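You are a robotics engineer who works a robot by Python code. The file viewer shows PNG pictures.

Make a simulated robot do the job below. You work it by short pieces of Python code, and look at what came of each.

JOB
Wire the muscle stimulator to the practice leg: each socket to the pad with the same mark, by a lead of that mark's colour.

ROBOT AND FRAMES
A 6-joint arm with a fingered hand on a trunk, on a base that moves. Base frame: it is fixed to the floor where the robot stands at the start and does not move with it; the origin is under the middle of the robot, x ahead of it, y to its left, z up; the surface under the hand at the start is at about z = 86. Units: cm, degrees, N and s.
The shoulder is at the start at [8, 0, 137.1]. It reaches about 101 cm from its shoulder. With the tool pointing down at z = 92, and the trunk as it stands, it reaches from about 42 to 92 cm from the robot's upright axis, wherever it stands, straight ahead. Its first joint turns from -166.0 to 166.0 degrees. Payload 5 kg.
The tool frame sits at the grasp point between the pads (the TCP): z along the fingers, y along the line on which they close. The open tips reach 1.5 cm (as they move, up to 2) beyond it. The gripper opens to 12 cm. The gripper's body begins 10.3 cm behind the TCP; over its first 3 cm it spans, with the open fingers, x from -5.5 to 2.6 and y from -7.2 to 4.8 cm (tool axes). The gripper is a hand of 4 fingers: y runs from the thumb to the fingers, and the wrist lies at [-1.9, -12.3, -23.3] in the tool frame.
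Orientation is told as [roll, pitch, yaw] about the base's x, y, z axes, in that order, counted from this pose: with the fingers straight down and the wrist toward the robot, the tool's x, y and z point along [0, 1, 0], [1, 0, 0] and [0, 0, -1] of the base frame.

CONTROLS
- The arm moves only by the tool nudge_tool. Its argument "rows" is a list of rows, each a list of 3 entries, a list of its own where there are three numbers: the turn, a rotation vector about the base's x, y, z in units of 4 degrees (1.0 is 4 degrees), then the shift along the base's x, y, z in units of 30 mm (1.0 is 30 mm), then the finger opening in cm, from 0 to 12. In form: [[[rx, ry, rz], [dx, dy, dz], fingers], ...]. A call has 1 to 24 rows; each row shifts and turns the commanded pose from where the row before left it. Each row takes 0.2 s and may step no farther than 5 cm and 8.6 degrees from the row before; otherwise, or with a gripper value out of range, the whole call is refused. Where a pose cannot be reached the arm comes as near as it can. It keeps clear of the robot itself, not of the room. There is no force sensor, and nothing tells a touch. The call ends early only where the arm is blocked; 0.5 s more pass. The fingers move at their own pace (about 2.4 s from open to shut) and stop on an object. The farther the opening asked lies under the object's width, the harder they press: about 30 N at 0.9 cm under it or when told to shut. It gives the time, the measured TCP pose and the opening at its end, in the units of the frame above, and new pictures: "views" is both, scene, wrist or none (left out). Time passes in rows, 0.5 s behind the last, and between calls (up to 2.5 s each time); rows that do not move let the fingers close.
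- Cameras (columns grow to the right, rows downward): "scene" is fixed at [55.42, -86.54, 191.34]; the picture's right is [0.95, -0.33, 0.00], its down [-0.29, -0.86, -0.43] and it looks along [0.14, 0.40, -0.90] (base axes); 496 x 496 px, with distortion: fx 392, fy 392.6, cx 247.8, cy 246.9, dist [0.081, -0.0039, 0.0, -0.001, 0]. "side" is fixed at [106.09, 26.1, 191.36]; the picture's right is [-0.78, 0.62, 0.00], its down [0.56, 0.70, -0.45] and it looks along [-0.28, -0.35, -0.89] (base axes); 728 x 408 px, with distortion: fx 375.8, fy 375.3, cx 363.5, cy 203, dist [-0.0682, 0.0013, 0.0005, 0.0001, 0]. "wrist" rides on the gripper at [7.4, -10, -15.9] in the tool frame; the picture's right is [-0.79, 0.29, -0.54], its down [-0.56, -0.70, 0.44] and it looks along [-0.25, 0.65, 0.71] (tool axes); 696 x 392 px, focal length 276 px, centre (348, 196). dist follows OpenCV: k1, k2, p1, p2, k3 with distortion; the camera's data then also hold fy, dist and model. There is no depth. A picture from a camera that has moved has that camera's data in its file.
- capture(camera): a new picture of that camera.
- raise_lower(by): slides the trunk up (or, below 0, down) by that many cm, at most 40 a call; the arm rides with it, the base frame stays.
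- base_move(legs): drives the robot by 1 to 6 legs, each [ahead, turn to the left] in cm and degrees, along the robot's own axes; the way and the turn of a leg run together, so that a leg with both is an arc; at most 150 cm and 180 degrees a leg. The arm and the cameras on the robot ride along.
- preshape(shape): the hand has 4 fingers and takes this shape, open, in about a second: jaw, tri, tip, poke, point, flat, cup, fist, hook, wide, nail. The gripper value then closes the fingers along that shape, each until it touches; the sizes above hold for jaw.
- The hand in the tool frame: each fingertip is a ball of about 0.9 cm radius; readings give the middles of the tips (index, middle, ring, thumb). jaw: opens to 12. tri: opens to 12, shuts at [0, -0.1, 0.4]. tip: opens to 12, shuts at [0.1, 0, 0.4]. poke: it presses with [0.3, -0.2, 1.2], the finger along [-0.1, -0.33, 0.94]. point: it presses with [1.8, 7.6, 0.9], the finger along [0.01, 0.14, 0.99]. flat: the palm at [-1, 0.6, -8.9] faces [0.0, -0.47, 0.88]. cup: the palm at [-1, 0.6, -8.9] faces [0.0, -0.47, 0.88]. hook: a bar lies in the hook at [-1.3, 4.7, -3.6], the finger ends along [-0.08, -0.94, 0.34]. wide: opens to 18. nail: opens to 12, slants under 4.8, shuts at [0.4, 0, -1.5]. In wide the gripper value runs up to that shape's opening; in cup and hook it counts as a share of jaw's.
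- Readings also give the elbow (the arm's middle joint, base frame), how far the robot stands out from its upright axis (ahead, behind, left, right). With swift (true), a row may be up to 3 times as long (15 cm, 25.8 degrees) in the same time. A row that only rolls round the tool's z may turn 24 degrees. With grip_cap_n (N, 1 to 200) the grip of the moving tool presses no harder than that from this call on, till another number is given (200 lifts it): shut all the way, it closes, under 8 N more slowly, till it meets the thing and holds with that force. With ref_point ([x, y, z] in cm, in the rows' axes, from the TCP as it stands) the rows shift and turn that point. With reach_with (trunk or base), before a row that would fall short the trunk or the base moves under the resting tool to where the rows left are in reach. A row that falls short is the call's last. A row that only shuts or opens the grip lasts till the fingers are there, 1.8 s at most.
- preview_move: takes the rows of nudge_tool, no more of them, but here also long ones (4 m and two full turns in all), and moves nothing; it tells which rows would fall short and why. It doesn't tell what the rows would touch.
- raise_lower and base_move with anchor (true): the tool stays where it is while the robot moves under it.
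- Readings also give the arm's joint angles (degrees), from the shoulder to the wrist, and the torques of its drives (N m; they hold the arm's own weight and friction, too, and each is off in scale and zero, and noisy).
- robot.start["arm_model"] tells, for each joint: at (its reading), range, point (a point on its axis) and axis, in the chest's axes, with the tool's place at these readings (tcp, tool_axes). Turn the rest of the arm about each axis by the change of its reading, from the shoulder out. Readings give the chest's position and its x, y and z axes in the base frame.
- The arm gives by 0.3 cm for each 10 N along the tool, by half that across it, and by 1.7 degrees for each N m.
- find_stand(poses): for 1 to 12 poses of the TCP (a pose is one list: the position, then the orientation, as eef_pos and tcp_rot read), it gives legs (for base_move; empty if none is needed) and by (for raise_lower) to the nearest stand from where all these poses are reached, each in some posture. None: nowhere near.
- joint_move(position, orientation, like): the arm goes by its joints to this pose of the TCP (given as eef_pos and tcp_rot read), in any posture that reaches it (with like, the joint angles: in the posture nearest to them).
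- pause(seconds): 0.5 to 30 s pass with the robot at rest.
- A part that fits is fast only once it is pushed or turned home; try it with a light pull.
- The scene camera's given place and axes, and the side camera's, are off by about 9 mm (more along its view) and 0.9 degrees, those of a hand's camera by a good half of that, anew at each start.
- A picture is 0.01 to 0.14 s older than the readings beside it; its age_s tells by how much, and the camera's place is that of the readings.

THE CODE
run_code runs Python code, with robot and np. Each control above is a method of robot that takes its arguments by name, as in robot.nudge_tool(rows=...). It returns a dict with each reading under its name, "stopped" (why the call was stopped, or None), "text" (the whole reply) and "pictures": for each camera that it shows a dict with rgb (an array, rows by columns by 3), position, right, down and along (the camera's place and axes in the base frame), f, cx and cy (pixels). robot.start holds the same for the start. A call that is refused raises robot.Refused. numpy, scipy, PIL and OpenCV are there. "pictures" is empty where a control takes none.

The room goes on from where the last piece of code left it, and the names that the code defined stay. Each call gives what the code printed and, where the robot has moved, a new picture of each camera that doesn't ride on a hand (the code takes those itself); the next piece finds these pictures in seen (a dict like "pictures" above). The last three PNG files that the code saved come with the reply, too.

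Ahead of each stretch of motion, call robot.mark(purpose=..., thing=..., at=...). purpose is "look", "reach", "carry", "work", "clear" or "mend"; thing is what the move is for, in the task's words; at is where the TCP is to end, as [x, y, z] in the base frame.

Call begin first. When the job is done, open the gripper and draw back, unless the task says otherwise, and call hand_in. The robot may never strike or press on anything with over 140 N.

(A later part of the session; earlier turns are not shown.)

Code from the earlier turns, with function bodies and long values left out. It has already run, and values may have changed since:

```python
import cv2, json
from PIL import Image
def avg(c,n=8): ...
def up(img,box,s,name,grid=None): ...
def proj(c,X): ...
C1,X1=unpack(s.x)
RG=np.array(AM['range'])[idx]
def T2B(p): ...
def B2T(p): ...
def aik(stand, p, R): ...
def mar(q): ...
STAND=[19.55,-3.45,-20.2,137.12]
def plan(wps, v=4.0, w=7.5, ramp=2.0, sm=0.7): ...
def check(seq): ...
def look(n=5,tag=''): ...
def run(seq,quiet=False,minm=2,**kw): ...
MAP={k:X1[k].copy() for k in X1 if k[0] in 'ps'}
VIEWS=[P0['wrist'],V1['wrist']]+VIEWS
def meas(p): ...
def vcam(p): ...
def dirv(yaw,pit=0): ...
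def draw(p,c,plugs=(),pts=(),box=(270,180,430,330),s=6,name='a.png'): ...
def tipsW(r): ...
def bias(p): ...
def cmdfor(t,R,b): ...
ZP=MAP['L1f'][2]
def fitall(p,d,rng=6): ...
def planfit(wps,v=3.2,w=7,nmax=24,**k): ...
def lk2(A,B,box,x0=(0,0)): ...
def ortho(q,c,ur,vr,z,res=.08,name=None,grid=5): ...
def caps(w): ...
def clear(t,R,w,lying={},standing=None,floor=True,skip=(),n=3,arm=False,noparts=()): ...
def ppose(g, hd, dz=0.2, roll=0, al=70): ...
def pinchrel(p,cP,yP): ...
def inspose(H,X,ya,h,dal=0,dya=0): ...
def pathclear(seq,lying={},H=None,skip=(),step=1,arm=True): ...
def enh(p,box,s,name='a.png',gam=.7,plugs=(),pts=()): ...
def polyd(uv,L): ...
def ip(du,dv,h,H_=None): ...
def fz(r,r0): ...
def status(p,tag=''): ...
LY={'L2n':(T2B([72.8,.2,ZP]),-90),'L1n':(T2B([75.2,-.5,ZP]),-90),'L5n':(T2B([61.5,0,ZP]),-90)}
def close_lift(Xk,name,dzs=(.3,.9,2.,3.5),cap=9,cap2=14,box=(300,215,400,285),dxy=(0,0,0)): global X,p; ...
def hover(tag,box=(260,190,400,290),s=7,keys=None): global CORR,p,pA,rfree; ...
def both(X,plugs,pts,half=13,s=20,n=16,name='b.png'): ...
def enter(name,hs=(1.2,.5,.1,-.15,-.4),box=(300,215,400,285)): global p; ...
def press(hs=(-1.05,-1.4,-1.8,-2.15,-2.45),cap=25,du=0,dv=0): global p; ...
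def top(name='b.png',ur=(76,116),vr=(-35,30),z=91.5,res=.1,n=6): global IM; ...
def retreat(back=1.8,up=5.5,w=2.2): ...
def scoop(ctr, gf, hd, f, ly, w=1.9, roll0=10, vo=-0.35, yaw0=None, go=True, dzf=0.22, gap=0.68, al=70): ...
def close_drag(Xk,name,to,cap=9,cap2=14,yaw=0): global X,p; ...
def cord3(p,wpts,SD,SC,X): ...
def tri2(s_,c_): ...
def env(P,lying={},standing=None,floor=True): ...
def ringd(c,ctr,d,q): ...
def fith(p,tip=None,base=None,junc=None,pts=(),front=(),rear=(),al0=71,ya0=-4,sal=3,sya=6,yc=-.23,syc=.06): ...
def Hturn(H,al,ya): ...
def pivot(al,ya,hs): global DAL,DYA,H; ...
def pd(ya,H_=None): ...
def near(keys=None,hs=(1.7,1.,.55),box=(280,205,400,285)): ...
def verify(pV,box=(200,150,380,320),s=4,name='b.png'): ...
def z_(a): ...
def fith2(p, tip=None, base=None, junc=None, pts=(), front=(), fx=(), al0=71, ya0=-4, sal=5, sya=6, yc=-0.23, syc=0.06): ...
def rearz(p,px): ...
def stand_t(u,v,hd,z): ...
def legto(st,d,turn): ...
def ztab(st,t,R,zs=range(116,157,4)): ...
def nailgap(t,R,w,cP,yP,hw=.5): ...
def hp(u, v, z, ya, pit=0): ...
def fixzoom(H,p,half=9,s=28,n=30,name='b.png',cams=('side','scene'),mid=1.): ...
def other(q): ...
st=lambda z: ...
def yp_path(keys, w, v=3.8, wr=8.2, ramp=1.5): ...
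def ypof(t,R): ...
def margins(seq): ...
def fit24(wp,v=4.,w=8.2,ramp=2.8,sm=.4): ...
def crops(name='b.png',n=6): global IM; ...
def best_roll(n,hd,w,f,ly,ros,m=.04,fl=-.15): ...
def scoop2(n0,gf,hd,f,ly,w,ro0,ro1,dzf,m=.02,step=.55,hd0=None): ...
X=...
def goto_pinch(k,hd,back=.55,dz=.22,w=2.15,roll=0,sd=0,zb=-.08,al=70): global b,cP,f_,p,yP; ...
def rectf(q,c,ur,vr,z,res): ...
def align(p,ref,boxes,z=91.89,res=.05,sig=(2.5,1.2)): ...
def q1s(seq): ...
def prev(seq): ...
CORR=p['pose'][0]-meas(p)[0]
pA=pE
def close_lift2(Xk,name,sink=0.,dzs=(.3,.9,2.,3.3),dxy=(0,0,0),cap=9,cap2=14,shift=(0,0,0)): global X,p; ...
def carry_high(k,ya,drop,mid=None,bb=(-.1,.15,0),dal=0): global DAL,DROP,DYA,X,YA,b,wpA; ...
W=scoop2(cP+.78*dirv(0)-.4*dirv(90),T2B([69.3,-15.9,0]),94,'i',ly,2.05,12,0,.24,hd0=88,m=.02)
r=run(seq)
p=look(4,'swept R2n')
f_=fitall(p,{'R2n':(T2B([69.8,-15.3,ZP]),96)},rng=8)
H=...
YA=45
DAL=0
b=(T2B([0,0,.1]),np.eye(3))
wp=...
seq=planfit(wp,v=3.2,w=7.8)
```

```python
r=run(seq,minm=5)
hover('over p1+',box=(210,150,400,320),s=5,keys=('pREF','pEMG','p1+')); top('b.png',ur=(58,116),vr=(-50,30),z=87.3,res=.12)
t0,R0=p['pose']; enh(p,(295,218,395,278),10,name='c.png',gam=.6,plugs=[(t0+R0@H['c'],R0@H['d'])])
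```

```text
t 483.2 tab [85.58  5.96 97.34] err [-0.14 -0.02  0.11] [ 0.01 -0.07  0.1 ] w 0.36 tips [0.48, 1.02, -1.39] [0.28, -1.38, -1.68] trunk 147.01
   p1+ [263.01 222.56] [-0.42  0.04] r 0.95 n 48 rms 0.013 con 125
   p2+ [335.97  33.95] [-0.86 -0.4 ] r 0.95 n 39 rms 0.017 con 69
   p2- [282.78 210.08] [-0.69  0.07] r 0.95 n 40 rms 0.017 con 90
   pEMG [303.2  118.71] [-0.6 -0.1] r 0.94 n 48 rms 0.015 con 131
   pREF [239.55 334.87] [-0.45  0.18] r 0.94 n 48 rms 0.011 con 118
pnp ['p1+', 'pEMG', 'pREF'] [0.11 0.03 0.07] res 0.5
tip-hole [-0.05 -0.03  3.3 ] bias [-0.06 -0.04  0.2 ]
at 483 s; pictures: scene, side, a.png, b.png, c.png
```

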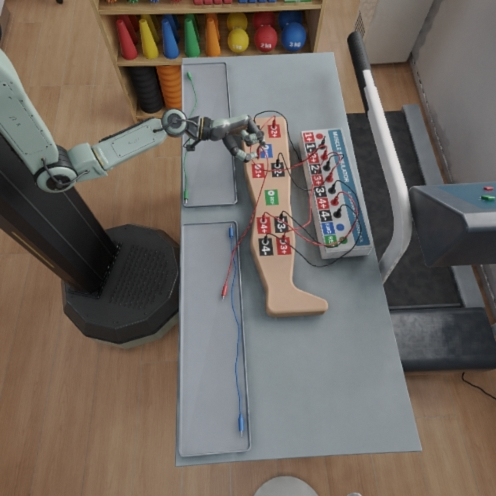

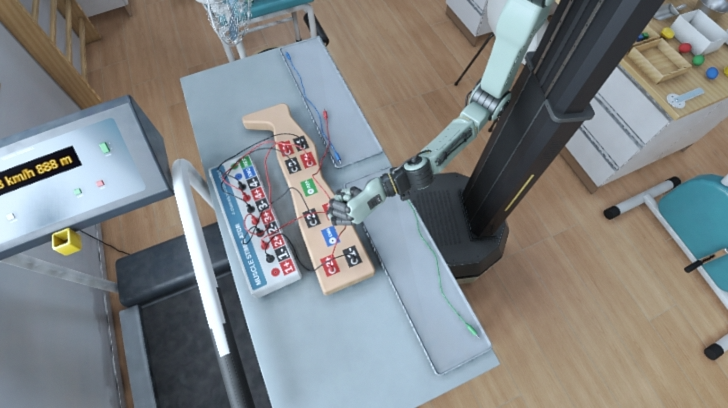

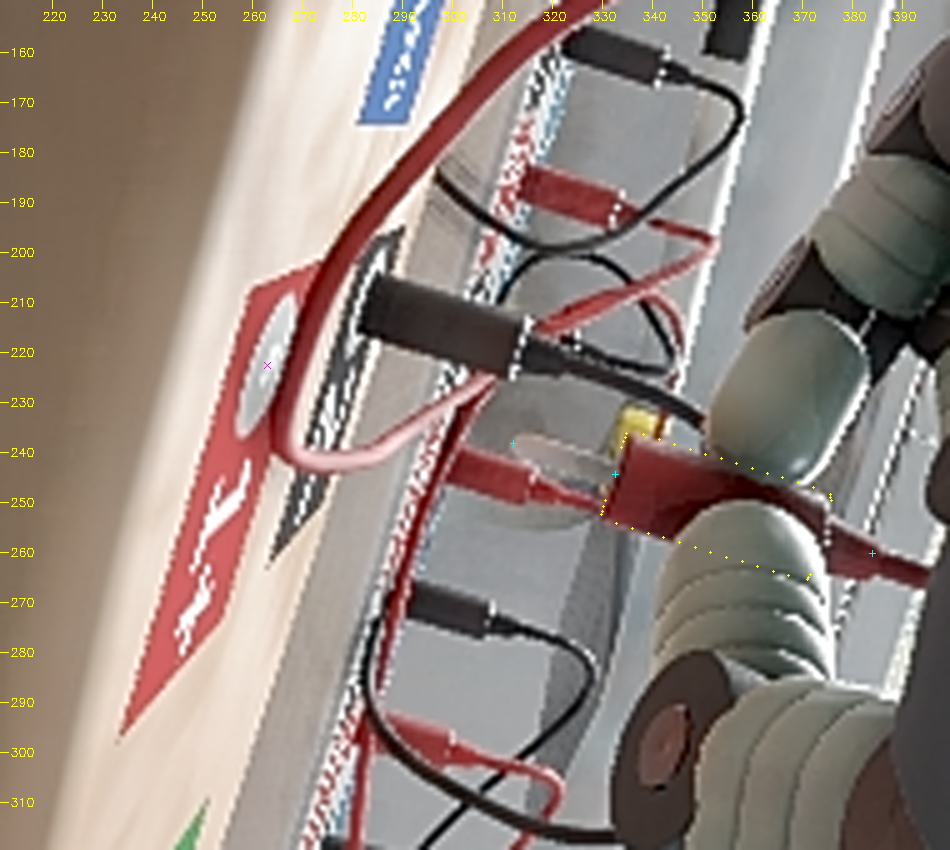

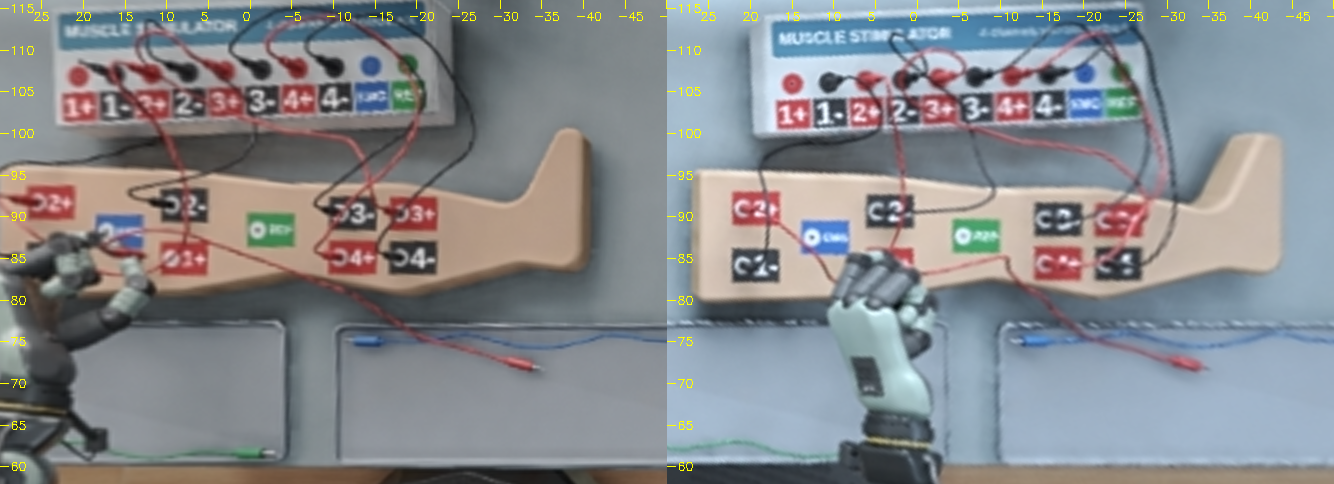

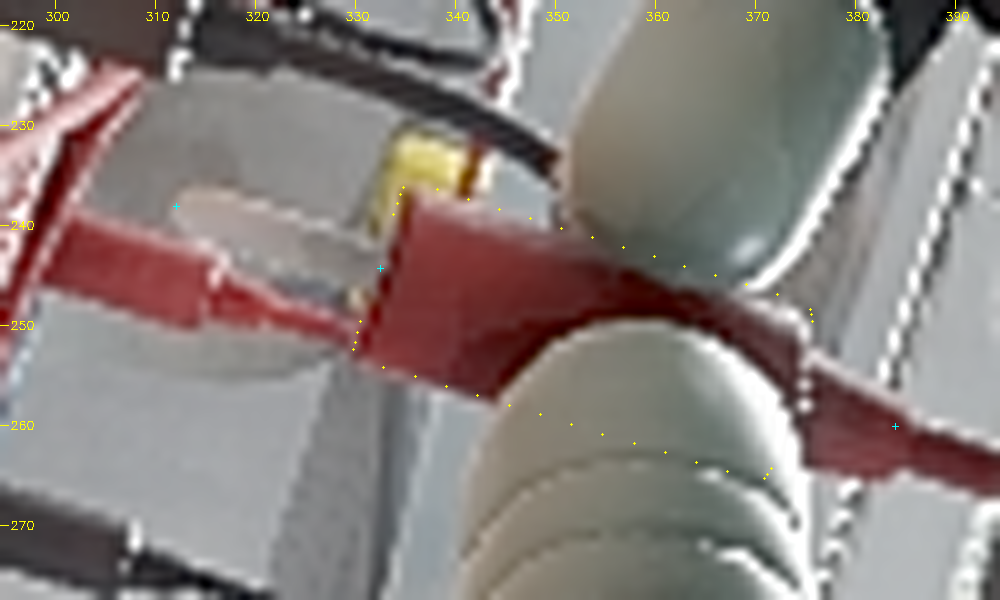

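```python
kw=dict(tip=(311.8,238),base=(332.8,244.8),junc=(384.8,261),pts=[(331,253.6),(337,255.5),(343,257.4),(337,236.5),(346,239.2),(371,247)],yc=-.24,ya0=-5,al0=70.5,sal=2)
H=fith2(p,**kw); b=bias(p); DYA=0
robot.mark(purpose='work',thing='cord lying across pad 1+',at=[float(x) for x in inspose(H,X+T2B([2.3,2.3,0]),YA,.15)[0]])
wp=[ip(-1.15,-1.15,1.2),ip(-1.15,-1.15,.16)+(.4,),ip(2.3,2.3,.16)+(.5,),ip(2.,2.,1.1)+(.6,),ip(0,0,1.6)+(.6,)]
seq=plan(wp,v=2,ramp=1,sm=.25); print(check(seq),pathclear(seq,LY),[round(float((a+R_@H['tip']+b[0]-X)[2]),2) for a,R_,_ in seq])
r=run(seq); hover('raked p1+',box=(210,150,400,320),s=5,keys=('pREF','pEMG','p1+'))
IM=dict(scene=avg('scene',20),side=avg('side',20)); Image.fromarray(np.hstack([ortho(IM[c],C1[c],(78,98),(-6,26),91.11,.045,grid=2) for c in('scene','side')])).save('b.png')
```

```text
in hand [ 0.63 -0.3  -0.99 69.63 -5.29] sd [0.04 0.06 0.09 2.12 1.31] tip [ 3.19 -0.55 -0.04] worst 1.3 back 0.40 off 0.42 tip-hole [-0.02 -0.03  3.31] dir [-0.    0.01 -1.  ] [ 0.5  0.4  0.4 -0.8 -0.3  0.  -1.3 -0.5  1.3  0.3 -0.3 -0.6 -0.3 -0.4 -0. ]
(12, 'margin', np.float64(42.6), 'min|q6|', 32, 'maxstep', 3) ((2.22, 'leg', 'th1'), 4) [2.63, 1.21, 0.37, 0.16, 0.16, 0.16, 0.16, 0.22, 1.03, 1.31, 1.51, 1.6]
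t 485.9 tab [85.66  6.05 95.72] err [-0.08  0.    0.19] [ 0.11 -0.18  0.07] w 0.36 tips [0.48, 1.02, -1.39] [0.28, -1.38, -1.68] trunk 146.97
   p1+ [288.66 231.  ] [-0.07  0.01] r 0.97 n 48 rms 0.024 con 108
   p2+ [358.06  41.89] [-0.11 -0.12] r 0.93 n 43 rms 0.042 con 48
   p2- [296.74 229.79] [-0.97 -1.07] r 0.97 n 38 rms 0.059 con 54
   pEMG [326.85 127.21] [-0.01 -0.02] r 0.95 n 48 rms 0.033 con 108
   pREF [258.95 340.09] [-0.25  0.14] r 0.93 n 45 rms 0.039 con 80
pnp ['p1+', 'pEMG', 'pREF'] [0.01 0.02 0.01] res 0.5
tip-hole [-0.07  0.05  1.59] bias [-0.12  0.02  0.19]
at 486 s; pictures: scene, side, a.png, b.png
```

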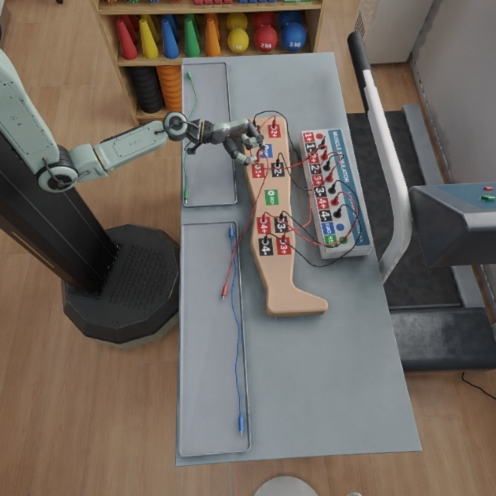

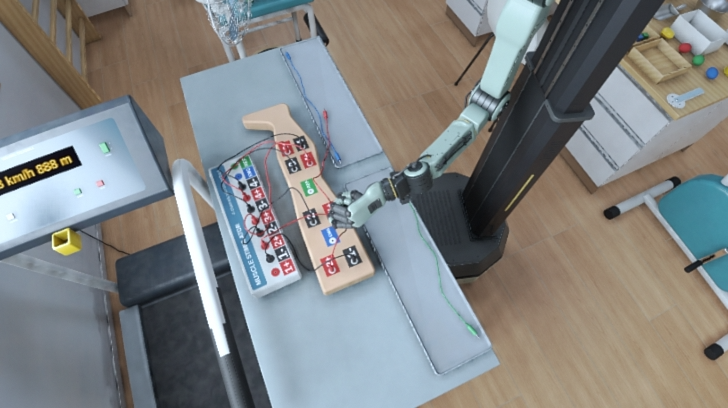

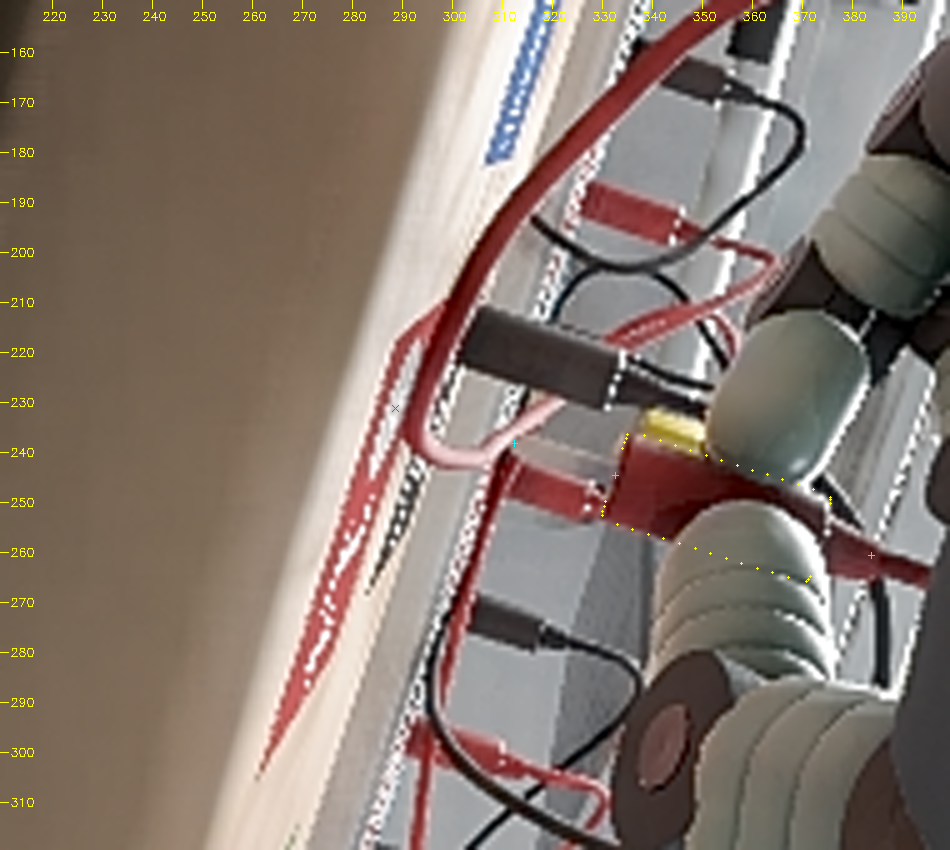

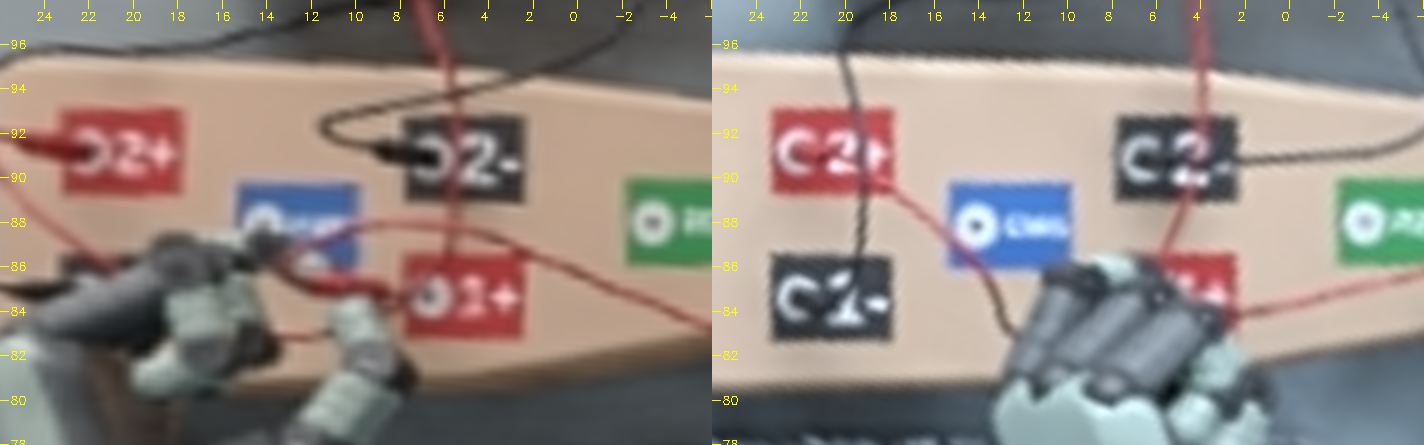

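```python
b=bias(p); robot.mark(purpose='work',thing='cord lying across pad 1+',at=[float(x) for x in inspose(H,X+T2B([-2.4,-2.4,0]),YA,.15)[0]])
wp=[ip(1.6,1.7,1.),ip(1.6,1.7,.13)+(.4,),ip(-2.45,-2.45,.13)+(.45,),ip(-2.2,-2.2,.2)+(.2,),ip(-1,-1,.35)+(.35,),ip(0,0,.5)+(.4,)]
seq=plan(wp,v=2,ramp=1,sm=.25); print(check(seq),pathclear(seq,LY),[round(float((a+R_@H['tip']+b[0]-X)[2]),2) for a,R_,_ in seq])
r=run(seq); p=look(2); p=look(8,'raked2'); t0,R0=status(p); enh(p,(250,150,400,320),5,plugs=[(t0+R0@H['c'],R0@H['d'])],pts=[X])
IM=dict(scene=avg('scene',20),side=avg('side',20)); Image.fromarray(np.hstack([ortho(IM[c],C1[c],(78,98),(-6,26),91.11,.045,grid=2) for c in('scene','side')])).save('b.png')
```

```text
(15, 'margin', np.float64(44.0), 'min|q6|', 30, 'maxstep', 3) ((2.2, 'leg', 'th1'), 3) [1.37, 0.82, 0.17, 0.13, 0.13, 0.13, 0.13, 0.13, 0.13, 0.19, 0.25, 0.31, 0.38, 0.46, 0.5]
t 489.6 tab [85.81  5.97 94.56] err [-0.01 -0.01  0.13] [-0.17 -0.07 -0.23] w 0.36 tips [0.48, 1.02, -1.39] [0.28, -1.38, -1.68] trunk 146.98
 tip-hole [ 0.07 -0.03  0.46] F [-0.4  0.2 -0.2] w 0.36 slip [0.31 0.36]
at 490 s; pictures: scene, side, a.png, b.png
```

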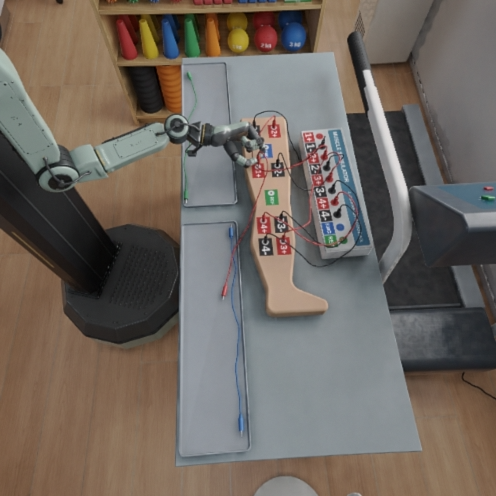

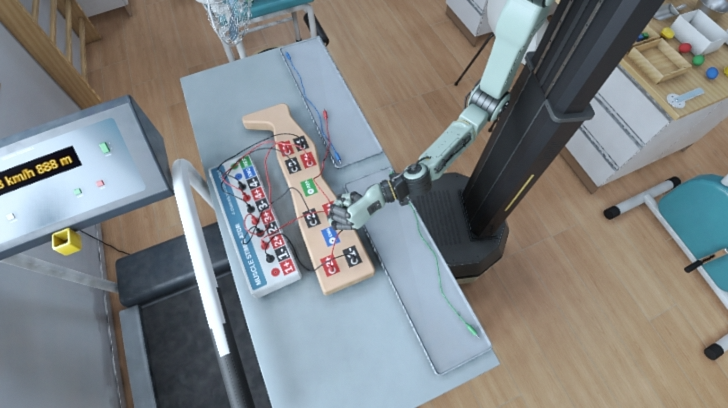

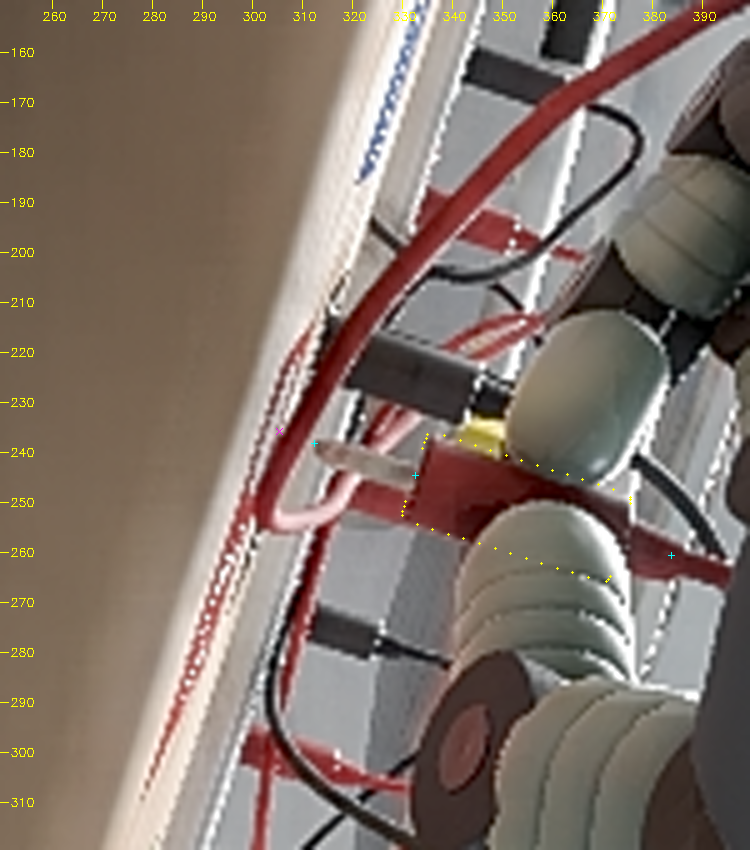

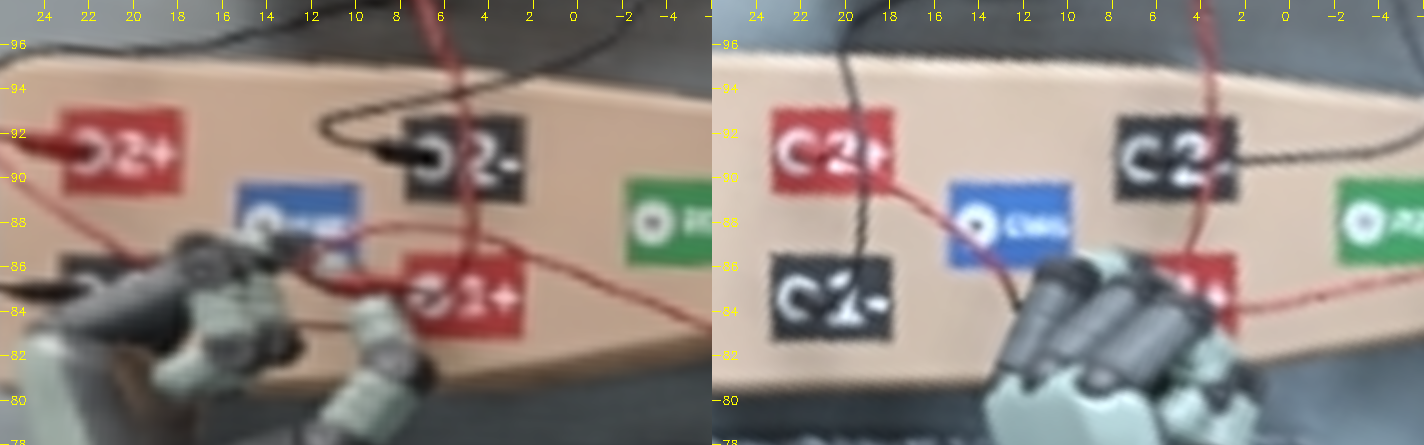

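```python
import inspect
print(H, X, YA, DAL, DYA, b, CORR)
p=look(8,'now'); t0,R0=meas(p); t0=t0+CORR; p['pose']=(t0,R0)
print(B2T(t0+R0@H['tip']-X))
Image.fromarray(p['rgb']).resize((1392,784),Image.LANCZOS).save('b.png')
enh(p,(260,170,440,310),6,plugs=[(t0+R0@H['c'],R0@H['d'])],pts=[X])
```

```text
{'c': array([ 0.63, -0.3 , -0.99]), 'd': array([ 0.93, -0.09,  0.35]), 'al': np.float64(69.6322844083923), 'ya': np.float64(-5.285937248250885), 'tip': array([ 3.19, -0.55, -0.04]), 'back': np.float64(0.4048625508392621)} [ 83.52 -15.52  91.11] 45 0 0 (array([-0.11,  0.05,  0.19]), array([[ 1., -0., -0.],
       [ 0.,  1.,  0.],
       [ 0., -0.,  1.]])) [0.02 0.01 0.01]
[ 0.07 -0.03  0.46]
at 490 s; pictures: b.png, a.png
```

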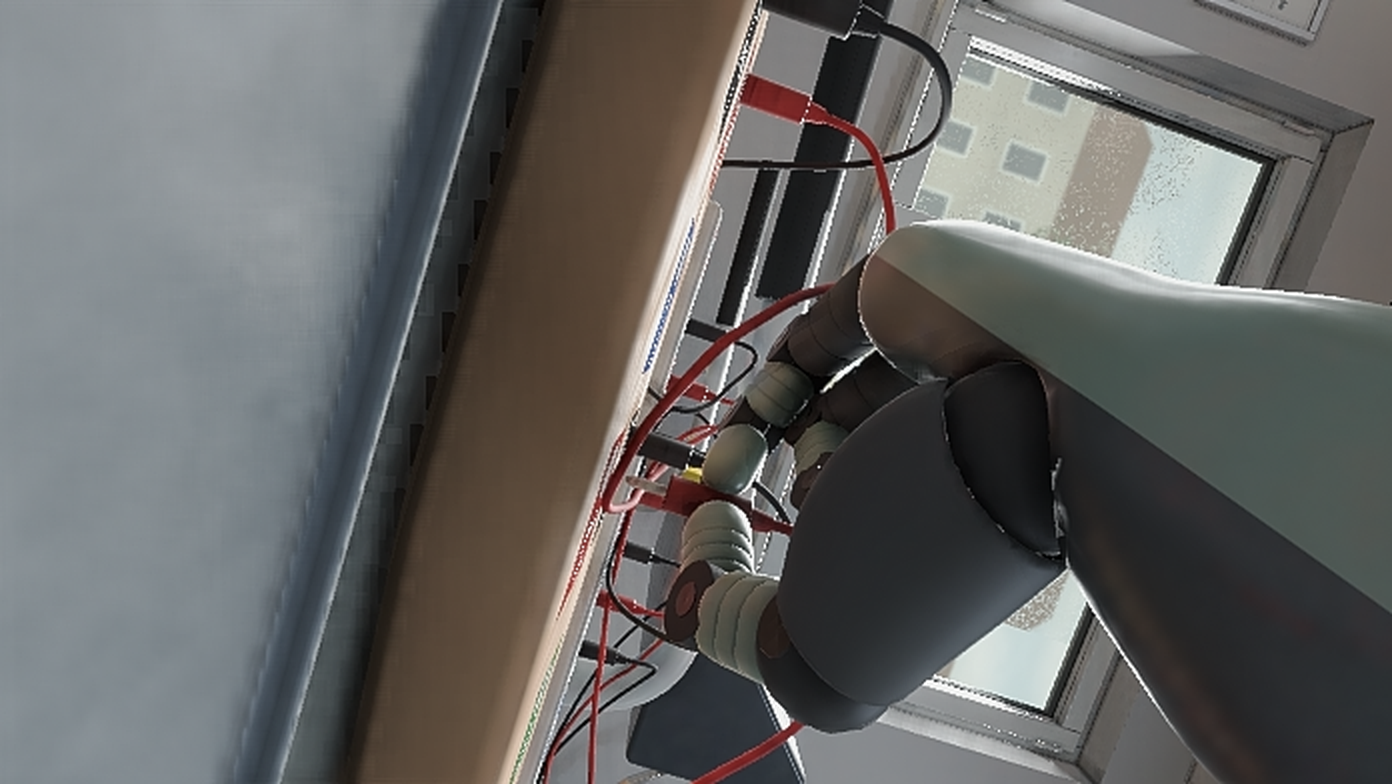

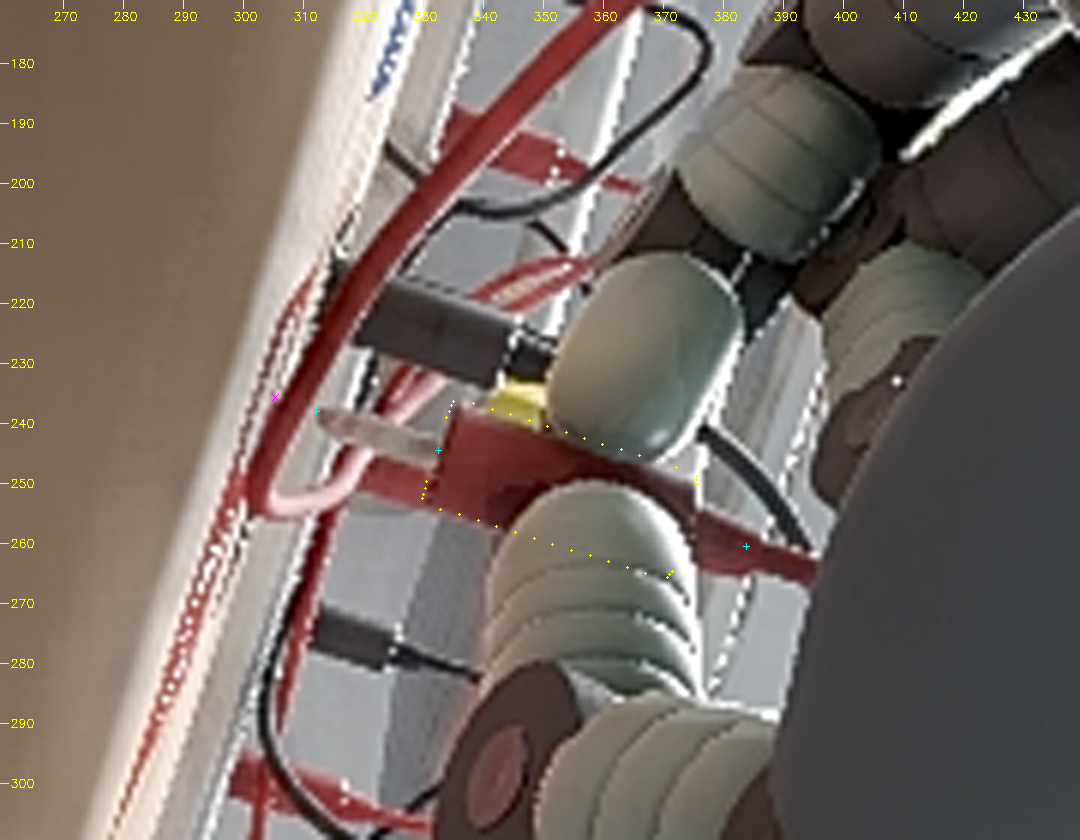

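```python
top('b.png',ur=(76,98),vr=(-6,28),z=91.4,res=.045,n=20)
both(X,[(t0+R0@H['c'],R0@H['d'])],[X],half=22,s=14,n=20,name='a.png')
```

```text
at 490 s; pictures: b.png, a.png
```

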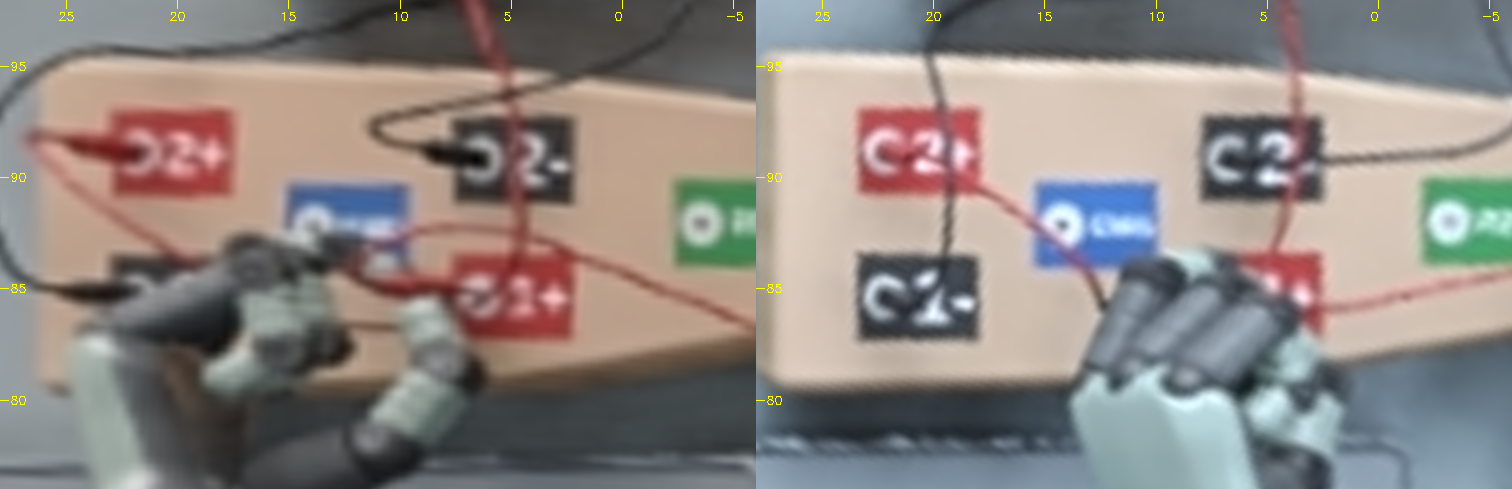

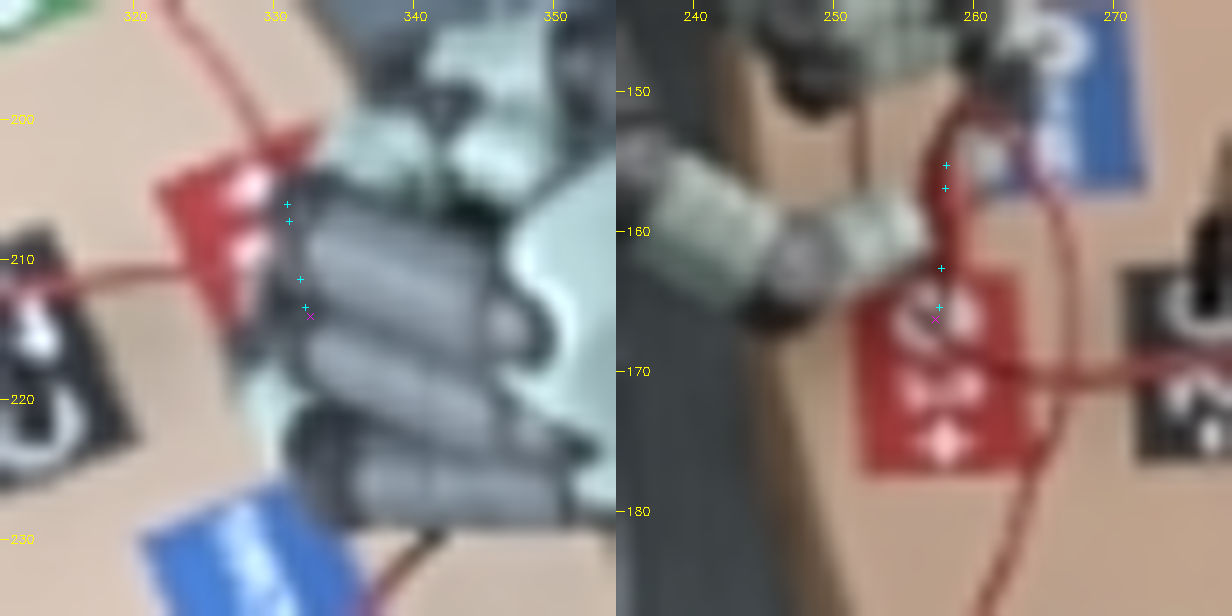

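```python
robot.mark(purpose='work',thing='red lead plug into pad 1+',at=[float(x) for x in inspose(H,X,YA,-1.38,DAL,DYA)[0]])
seq=[ip(0,0,h) for h in (.15,-.1,-.35,-.55)]; print(check(seq),clear(*inspose(H,X,YA,-1.9,DAL,DYA),.5,LY,arm=True)); r=run(seq)
p=look(8,'entered'); t0,R0=status(p); print('rear',lk2(pA['f32'],p['f32'],(377,252,390,264)))
enh(p,(280,130,440,300),5,gam=.6,plugs=[(t0+R0@H['c'],R0@H['d'])],pts=[X])
both(X,[(t0+R0@H['c'],R0@H['d'])],[X],half=22,s=14,n=20,name='b.png')
```

```text
(4, 'margin', np.float64(47.8), 'min|q6|', 32, 'maxstep', 1) [(0.34, 'leg', 'th1'), (1.58, 'table', 'cam'), (2.21, 'rimL', 'cam')]
t 490.9 tab [85.85  6.02 93.83] err [0.03 0.04 0.45] [-0.24 -0.14 -0.24] w 0.29 tips [0.63, 0.99, -1.39] [0.17, -1.44, -1.75] trunk 146.98
 tip-hole [ 0.07  0.02 -0.34] F [-1.  -0.   5.1] w 0.29 slip [ 3.66 -0.38]
rear [4.72 0.23]
at 491 s; pictures: scene, side, a.png, b.png
```

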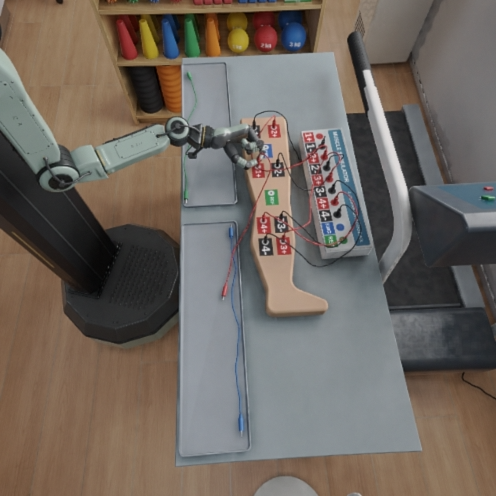

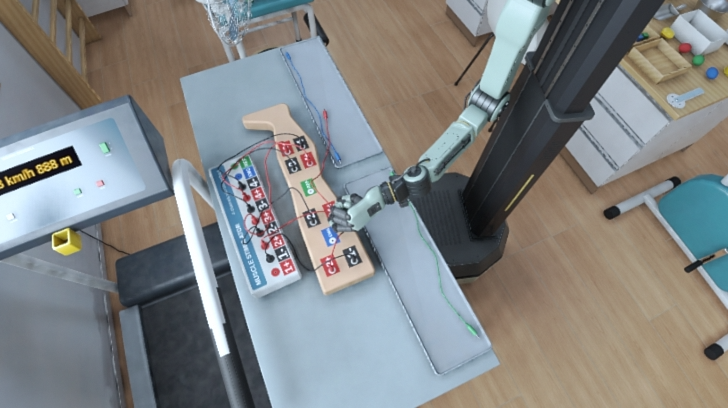

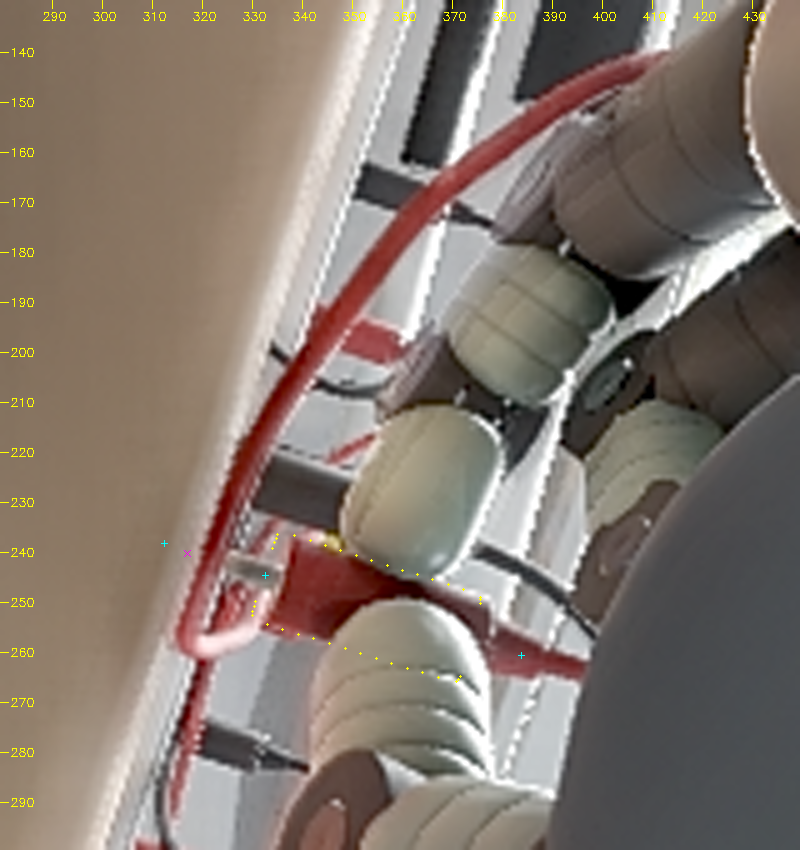

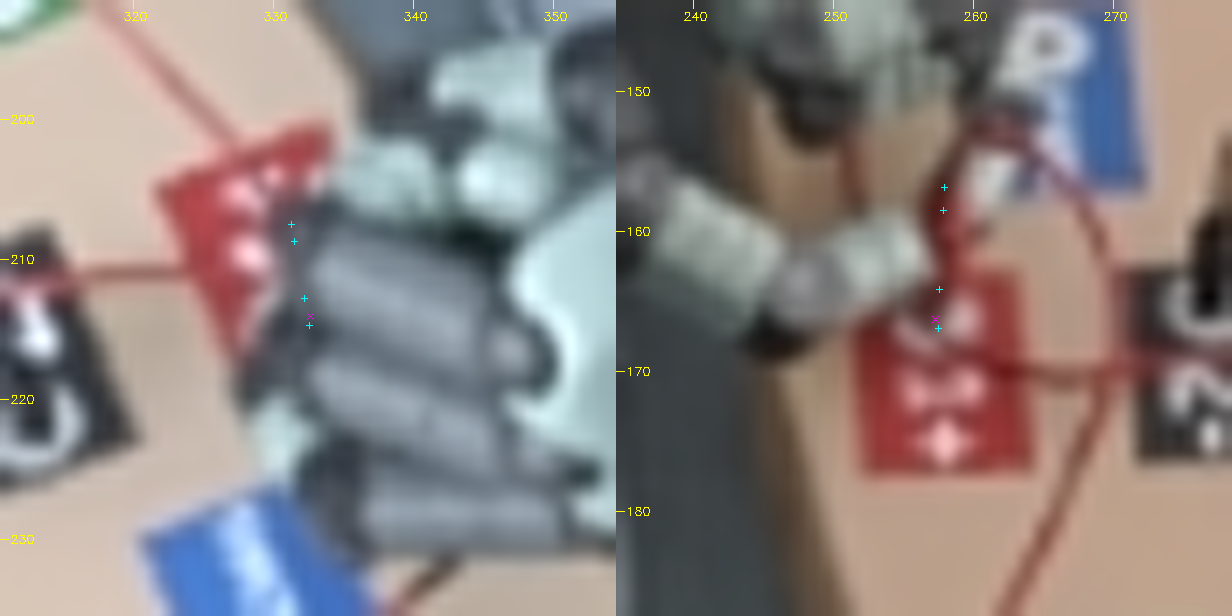

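```python
q0=IM['scene']; q1=avg('scene',40)
ims=[]
for q in (q0,q1):
    box=(249,152,268,173); s=36
    im=up(q['rgb'],box,s,None,2); f=lambda uv:tuple(np.round((np.array(uv)-box[:2]+.5)*s-.5).astype(int).tolist())
    for h in (0,1.3,2.6,4.0): cv2.drawMarker(im,f(proj(C1['scene'],X+[0,0,h+(0.46 if q is q0 else 0)*(h>0)])[0]),(0,255,255),cv2.MARKER_CROSS,9,1)
    th=np.linspace(0,2*np.pi,40)
    for rr in(.95,):
        for a in th: cv2.circle(im,f(proj(C1['scene'],X+rr*np.array([np.cos(a),np.sin(a),0]))[0]),1,(0,255,0),-1)
    ims.append(im)
Image.fromarray(np.hstack(ims)).save('b.png')
enh(p,(305,220,395,280),14,gam=.6,plugs=[(t0+R0@H['c'],R0@H['d'])],pts=[X])
```

```text
at 491 s; pictures: b.png, a.png
```

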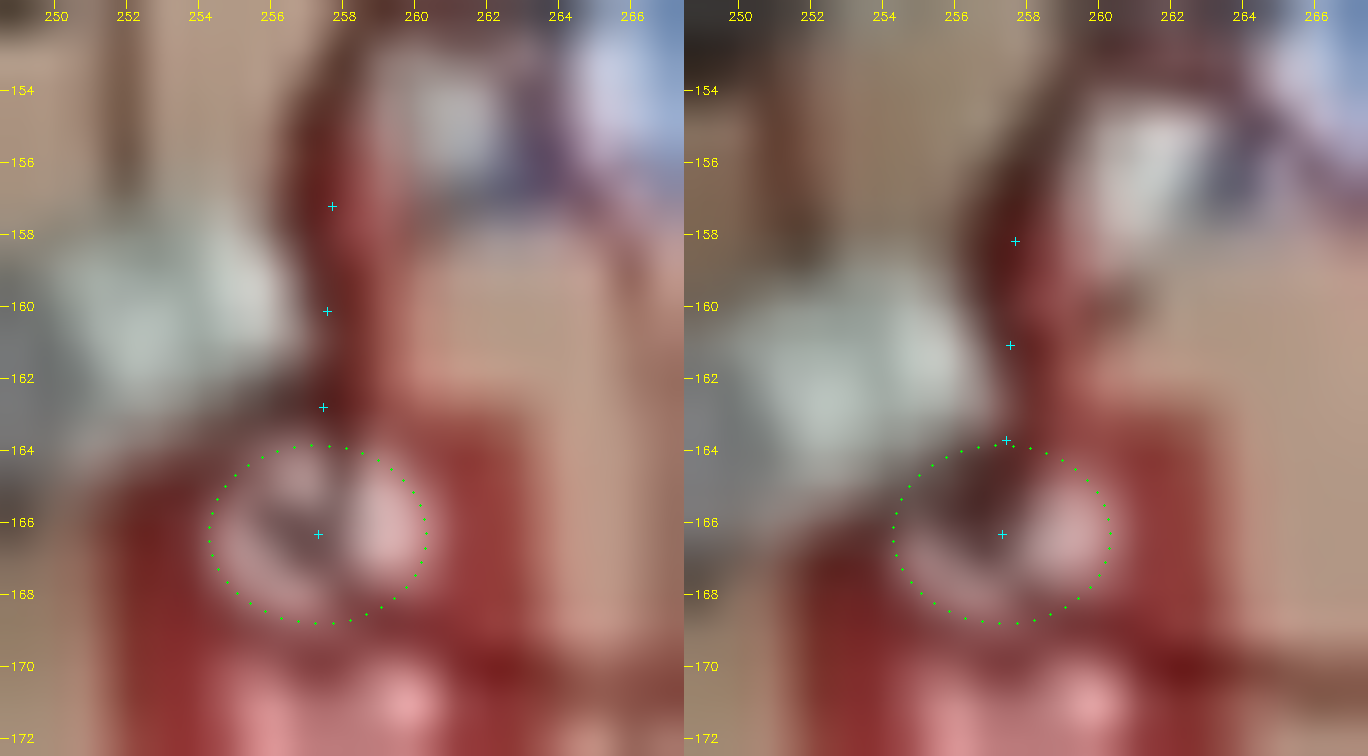

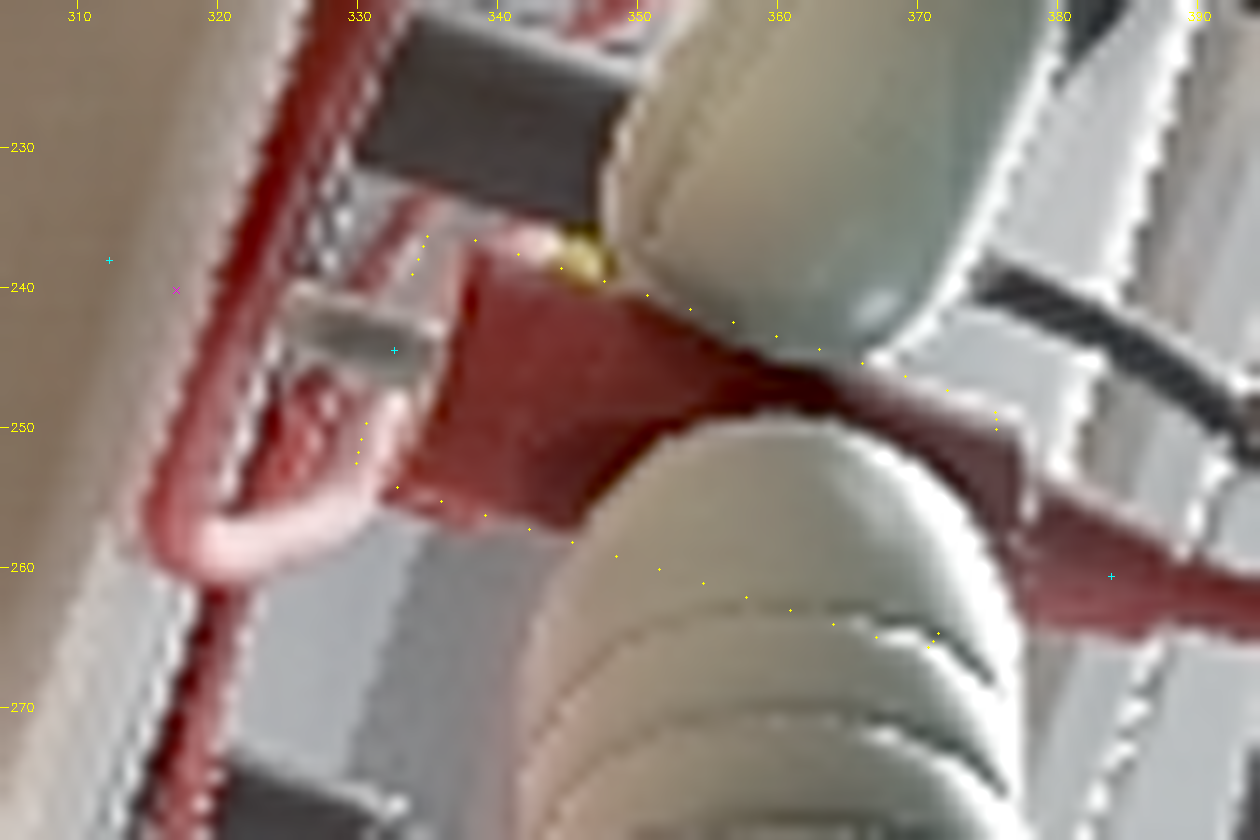

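```python
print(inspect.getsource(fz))
for i,v in enumerate(VIEWS):
    if v['tag']=='entered':
        a=VIEWS[i-1]
        t,R=meas(v); tip=t+R@np.array([3.15,-.5,-.05]); k=min(MAP,key=lambda k:np.linalg.norm(MAP[k]-tip))
        e=np.array(v['r']['eef_pos'])-v['cmd'][0]; e0=np.array(a['r']['eef_pos'])-a['cmd'][0]
        try: sl=lk2(a['f32'],v['f32'],(377,252,390,264))
        except Exception as ex: sl=None
        print(i,k,'t',v['r']['time_s'],'prev',a['tag'],'dz cmd %.2f'%(v['cmd'][0][2]-a['cmd'][0][2]),'lag',B2T(e-e0),'F',fz(v['r'],a['r']),'slip',sl,'w',a['r']['width'],v['r']['width'],'next',VIEWS[i+1]['tag'] if i+1<len(VIEWS) else '')
```

```text
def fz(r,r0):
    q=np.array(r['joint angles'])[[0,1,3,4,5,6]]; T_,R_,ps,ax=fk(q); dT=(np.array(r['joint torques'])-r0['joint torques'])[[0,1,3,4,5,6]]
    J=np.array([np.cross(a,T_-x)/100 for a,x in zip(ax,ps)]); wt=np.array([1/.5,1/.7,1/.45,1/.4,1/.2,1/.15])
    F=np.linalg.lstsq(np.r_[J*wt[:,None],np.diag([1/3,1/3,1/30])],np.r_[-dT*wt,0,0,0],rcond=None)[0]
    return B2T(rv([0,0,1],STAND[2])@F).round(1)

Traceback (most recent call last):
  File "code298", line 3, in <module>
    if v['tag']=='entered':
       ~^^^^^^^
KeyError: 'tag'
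at 491 s; pictures: none, as the robot has not moved
```

```python
for i,v in enumerate(VIEWS):
    if v.get('tag')=='entered':
        a=VIEWS[i-1]
        t,R=meas(v); tip=t+R@np.array([3.15,-.5,-.05]); k=min(MAP,key=lambda k:np.linalg.norm(MAP[k]-tip))
        e=np.array(v['r']['eef_pos'])-v['cmd'][0]; e0=np.array(a['r']['eef_pos'])-a['cmd'][0]
        try: sl=lk2(a['f32'],v['f32'],(377,252,390,264))
        except Exception as ex: sl=None
        print(i,k,'t',v['r']['time_s'],'prev',a.get('tag'),'dz cmd %.2f'%(v['cmd'][0][2]-a['cmd'][0][2]),'lag',B2T(e-e0),'F',fz(v['r'],a['r']),'slip',sl,'w',a['r']['width'],v['r']['width'],'next',VIEWS[i+1].get('tag') if i+1<len(VIEWS) else '')
```

```text
63 s1- t 128.4 prev over s2+ dz cmd -1.26 lag [0.05 0.15 0.16] F [0.4 0.4 0.3] slip [ -1.12 -12.51] w 0.64 0.64 next entered2
86 s2- t 165.6 prev raked dz cmd -0.86 lag [0.14 0.05 0.04] F [0.6 0.7 1.3] slip [0.8  0.33] w 0.36 0.36 next pressed
98 p2- t 186.5 prev hov p2- dz cmd -2.27 lag [-0.05  0.    0.24] F [-0.1 -0.1  1.8] slip [ 0.05 -0.01] w 0.42 0.35 next entered2
112 s3+ t 217.1 prev raked2 dz cmd -1.19 lag [-0.08  0.12  0.24] F [0.4 0.5 2.8] slip [6.21 1.9 ] w 0.36 0.34 next pressed
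122 p3+ t 240.5 prev hov p3+ dz cmd -2.95 lag [-0.01  0.16  0.11] F [ 1.4 -0.1  2.3] slip [-0.04  0.04] w 0.4 0.39 next pivoted
134 s1- t 276.2 prev near dz cmd -1.17 lag [ 0.1  -0.08  0.24] F [ 0.  -0.2  3.3] slip [1.9  0.01] w 0.38 0.42 next pressed
144 p1- t 295.4 prev hov p1- dz cmd -3.16 lag [-0.04 -0.14  0.33] F [ 0.1 -0.9  3.4] slip [-0.06  2.8 ] w 0.28 0.28 next entered8
149 p1- t 297.3 prev re-hover dz cmd -0.83 lag [-0.09 -0.12  0.26] F [-2.2  0.4  2.8] slip [ 0.47 -0.03] w 0.3 0.3 next deeper
164 p3- t 323.2 prev over p3- dz cmd -2.81 lag [-0.11 -0.03 -0.03] F [-0.8  0.2  3.4] slip [-2.43 -1.51] w 0.34 0.34 next pressed
176 s3- t 349.4 prev over s3- dz cmd -3.10 lag [-0.11 -0.08  0.03] F [ 0.2 -0.2  2.8] slip [0.05 0.31] w 0.32 0.32 next pressed
191 p4+ t 375.8 prev over p4+ dz cmd -2.74 lag [0.1  0.06 0.08] F [-1.3 -0.   3.5] slip [-0.24  0.25] w 0.35 0.34 next pressed
203 s4+ t 402.5 prev over s4+ dz cmd -3.19 lag [0.01 0.23 0.01] F [0.5 0.  2.7] slip [ 1.01 -0.04] w 0.41 0.36 next pressed
214 p4- t 429.6 prev over p4- dz cmd -3.12 lag [ 0.04 -0.11  0.13] F [-0.2 -0.8  1.2] slip [4.16 3.13] w 0.33 0.35 next entered20
228 s4- t 458.0 prev over s4- dz cmd -3.19 lag [0.07 0.06 0.15] F [0.4 0.3 2. ] slip [7.27 0.82] w 0.35 0.34 next pressed
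245 p1+ t 490.9 prev now dz cmd -1.05 lag [0.04 0.05 0.32] F [-0.5 -0.2  5.2] slip [ 2.31 -0.32] w 0.36 0.29 next
at 491 s; pictures: none, as the robot has not moved
```

```python
pE=p
r=run([ip(-.04,0,-.6),ip(-.05,0,-.75),ip(-.05,0,-.9)],grip_cap_n=22)
p=look(8,'deeper'); t0,R0=status(p); print('rear',lk2(pE['f32'],p['f32'],(377,252,390,264)))
enh(p,(305,220,395,280),14,gam=.6,plugs=[(t0+R0@H['c'],R0@H['d'])],pts=[X])
def sczoom(qs,box=(246,148,272,175),s=26,name='b.png'):
    ims=[]
    for q in qs:
        im=up(q['rgb'],box,s,None,2); f=lambda uv:tuple(np.round((np.array(uv)-box[:2]+.5)*s-.5).astype(int).tolist())
        cv2.drawMarker(im,f(proj(C1['scene'],X)[0]),(0,255,255),cv2.MARKER_CROSS,9,1)
        for a in np.linspace(0,2*np.pi,30): cv2.circle(im,f(proj(C1['scene'],X+[0,0,.15]+.62*np.array([np.cos(a),np.sin(a),0]))[0]),1,(0,255,0),-1)
        ims.append(im)
    Image.fromarray(np.hstack(ims)).save(name)
q2=avg('scene',30); sczoom([q1,q2])
```

```text
t 492.4 tab [85.64  5.94 93.28] err [-0.12 -0.05  0.25] [-0.24 -0.14 -0.14] w 0.14 tips [0.5, 1.01, -1.36] [0.06, -1.37, -1.61] trunk 146.98
 tip-hole [-0.02 -0.03 -0.79] F [ 1.2 -0.4  2.1] w 0.14 slip [4.84 0.8 ]
rear [0.51 2.1 ]
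at 492 s; pictures: scene, side, a.png, b.png
```

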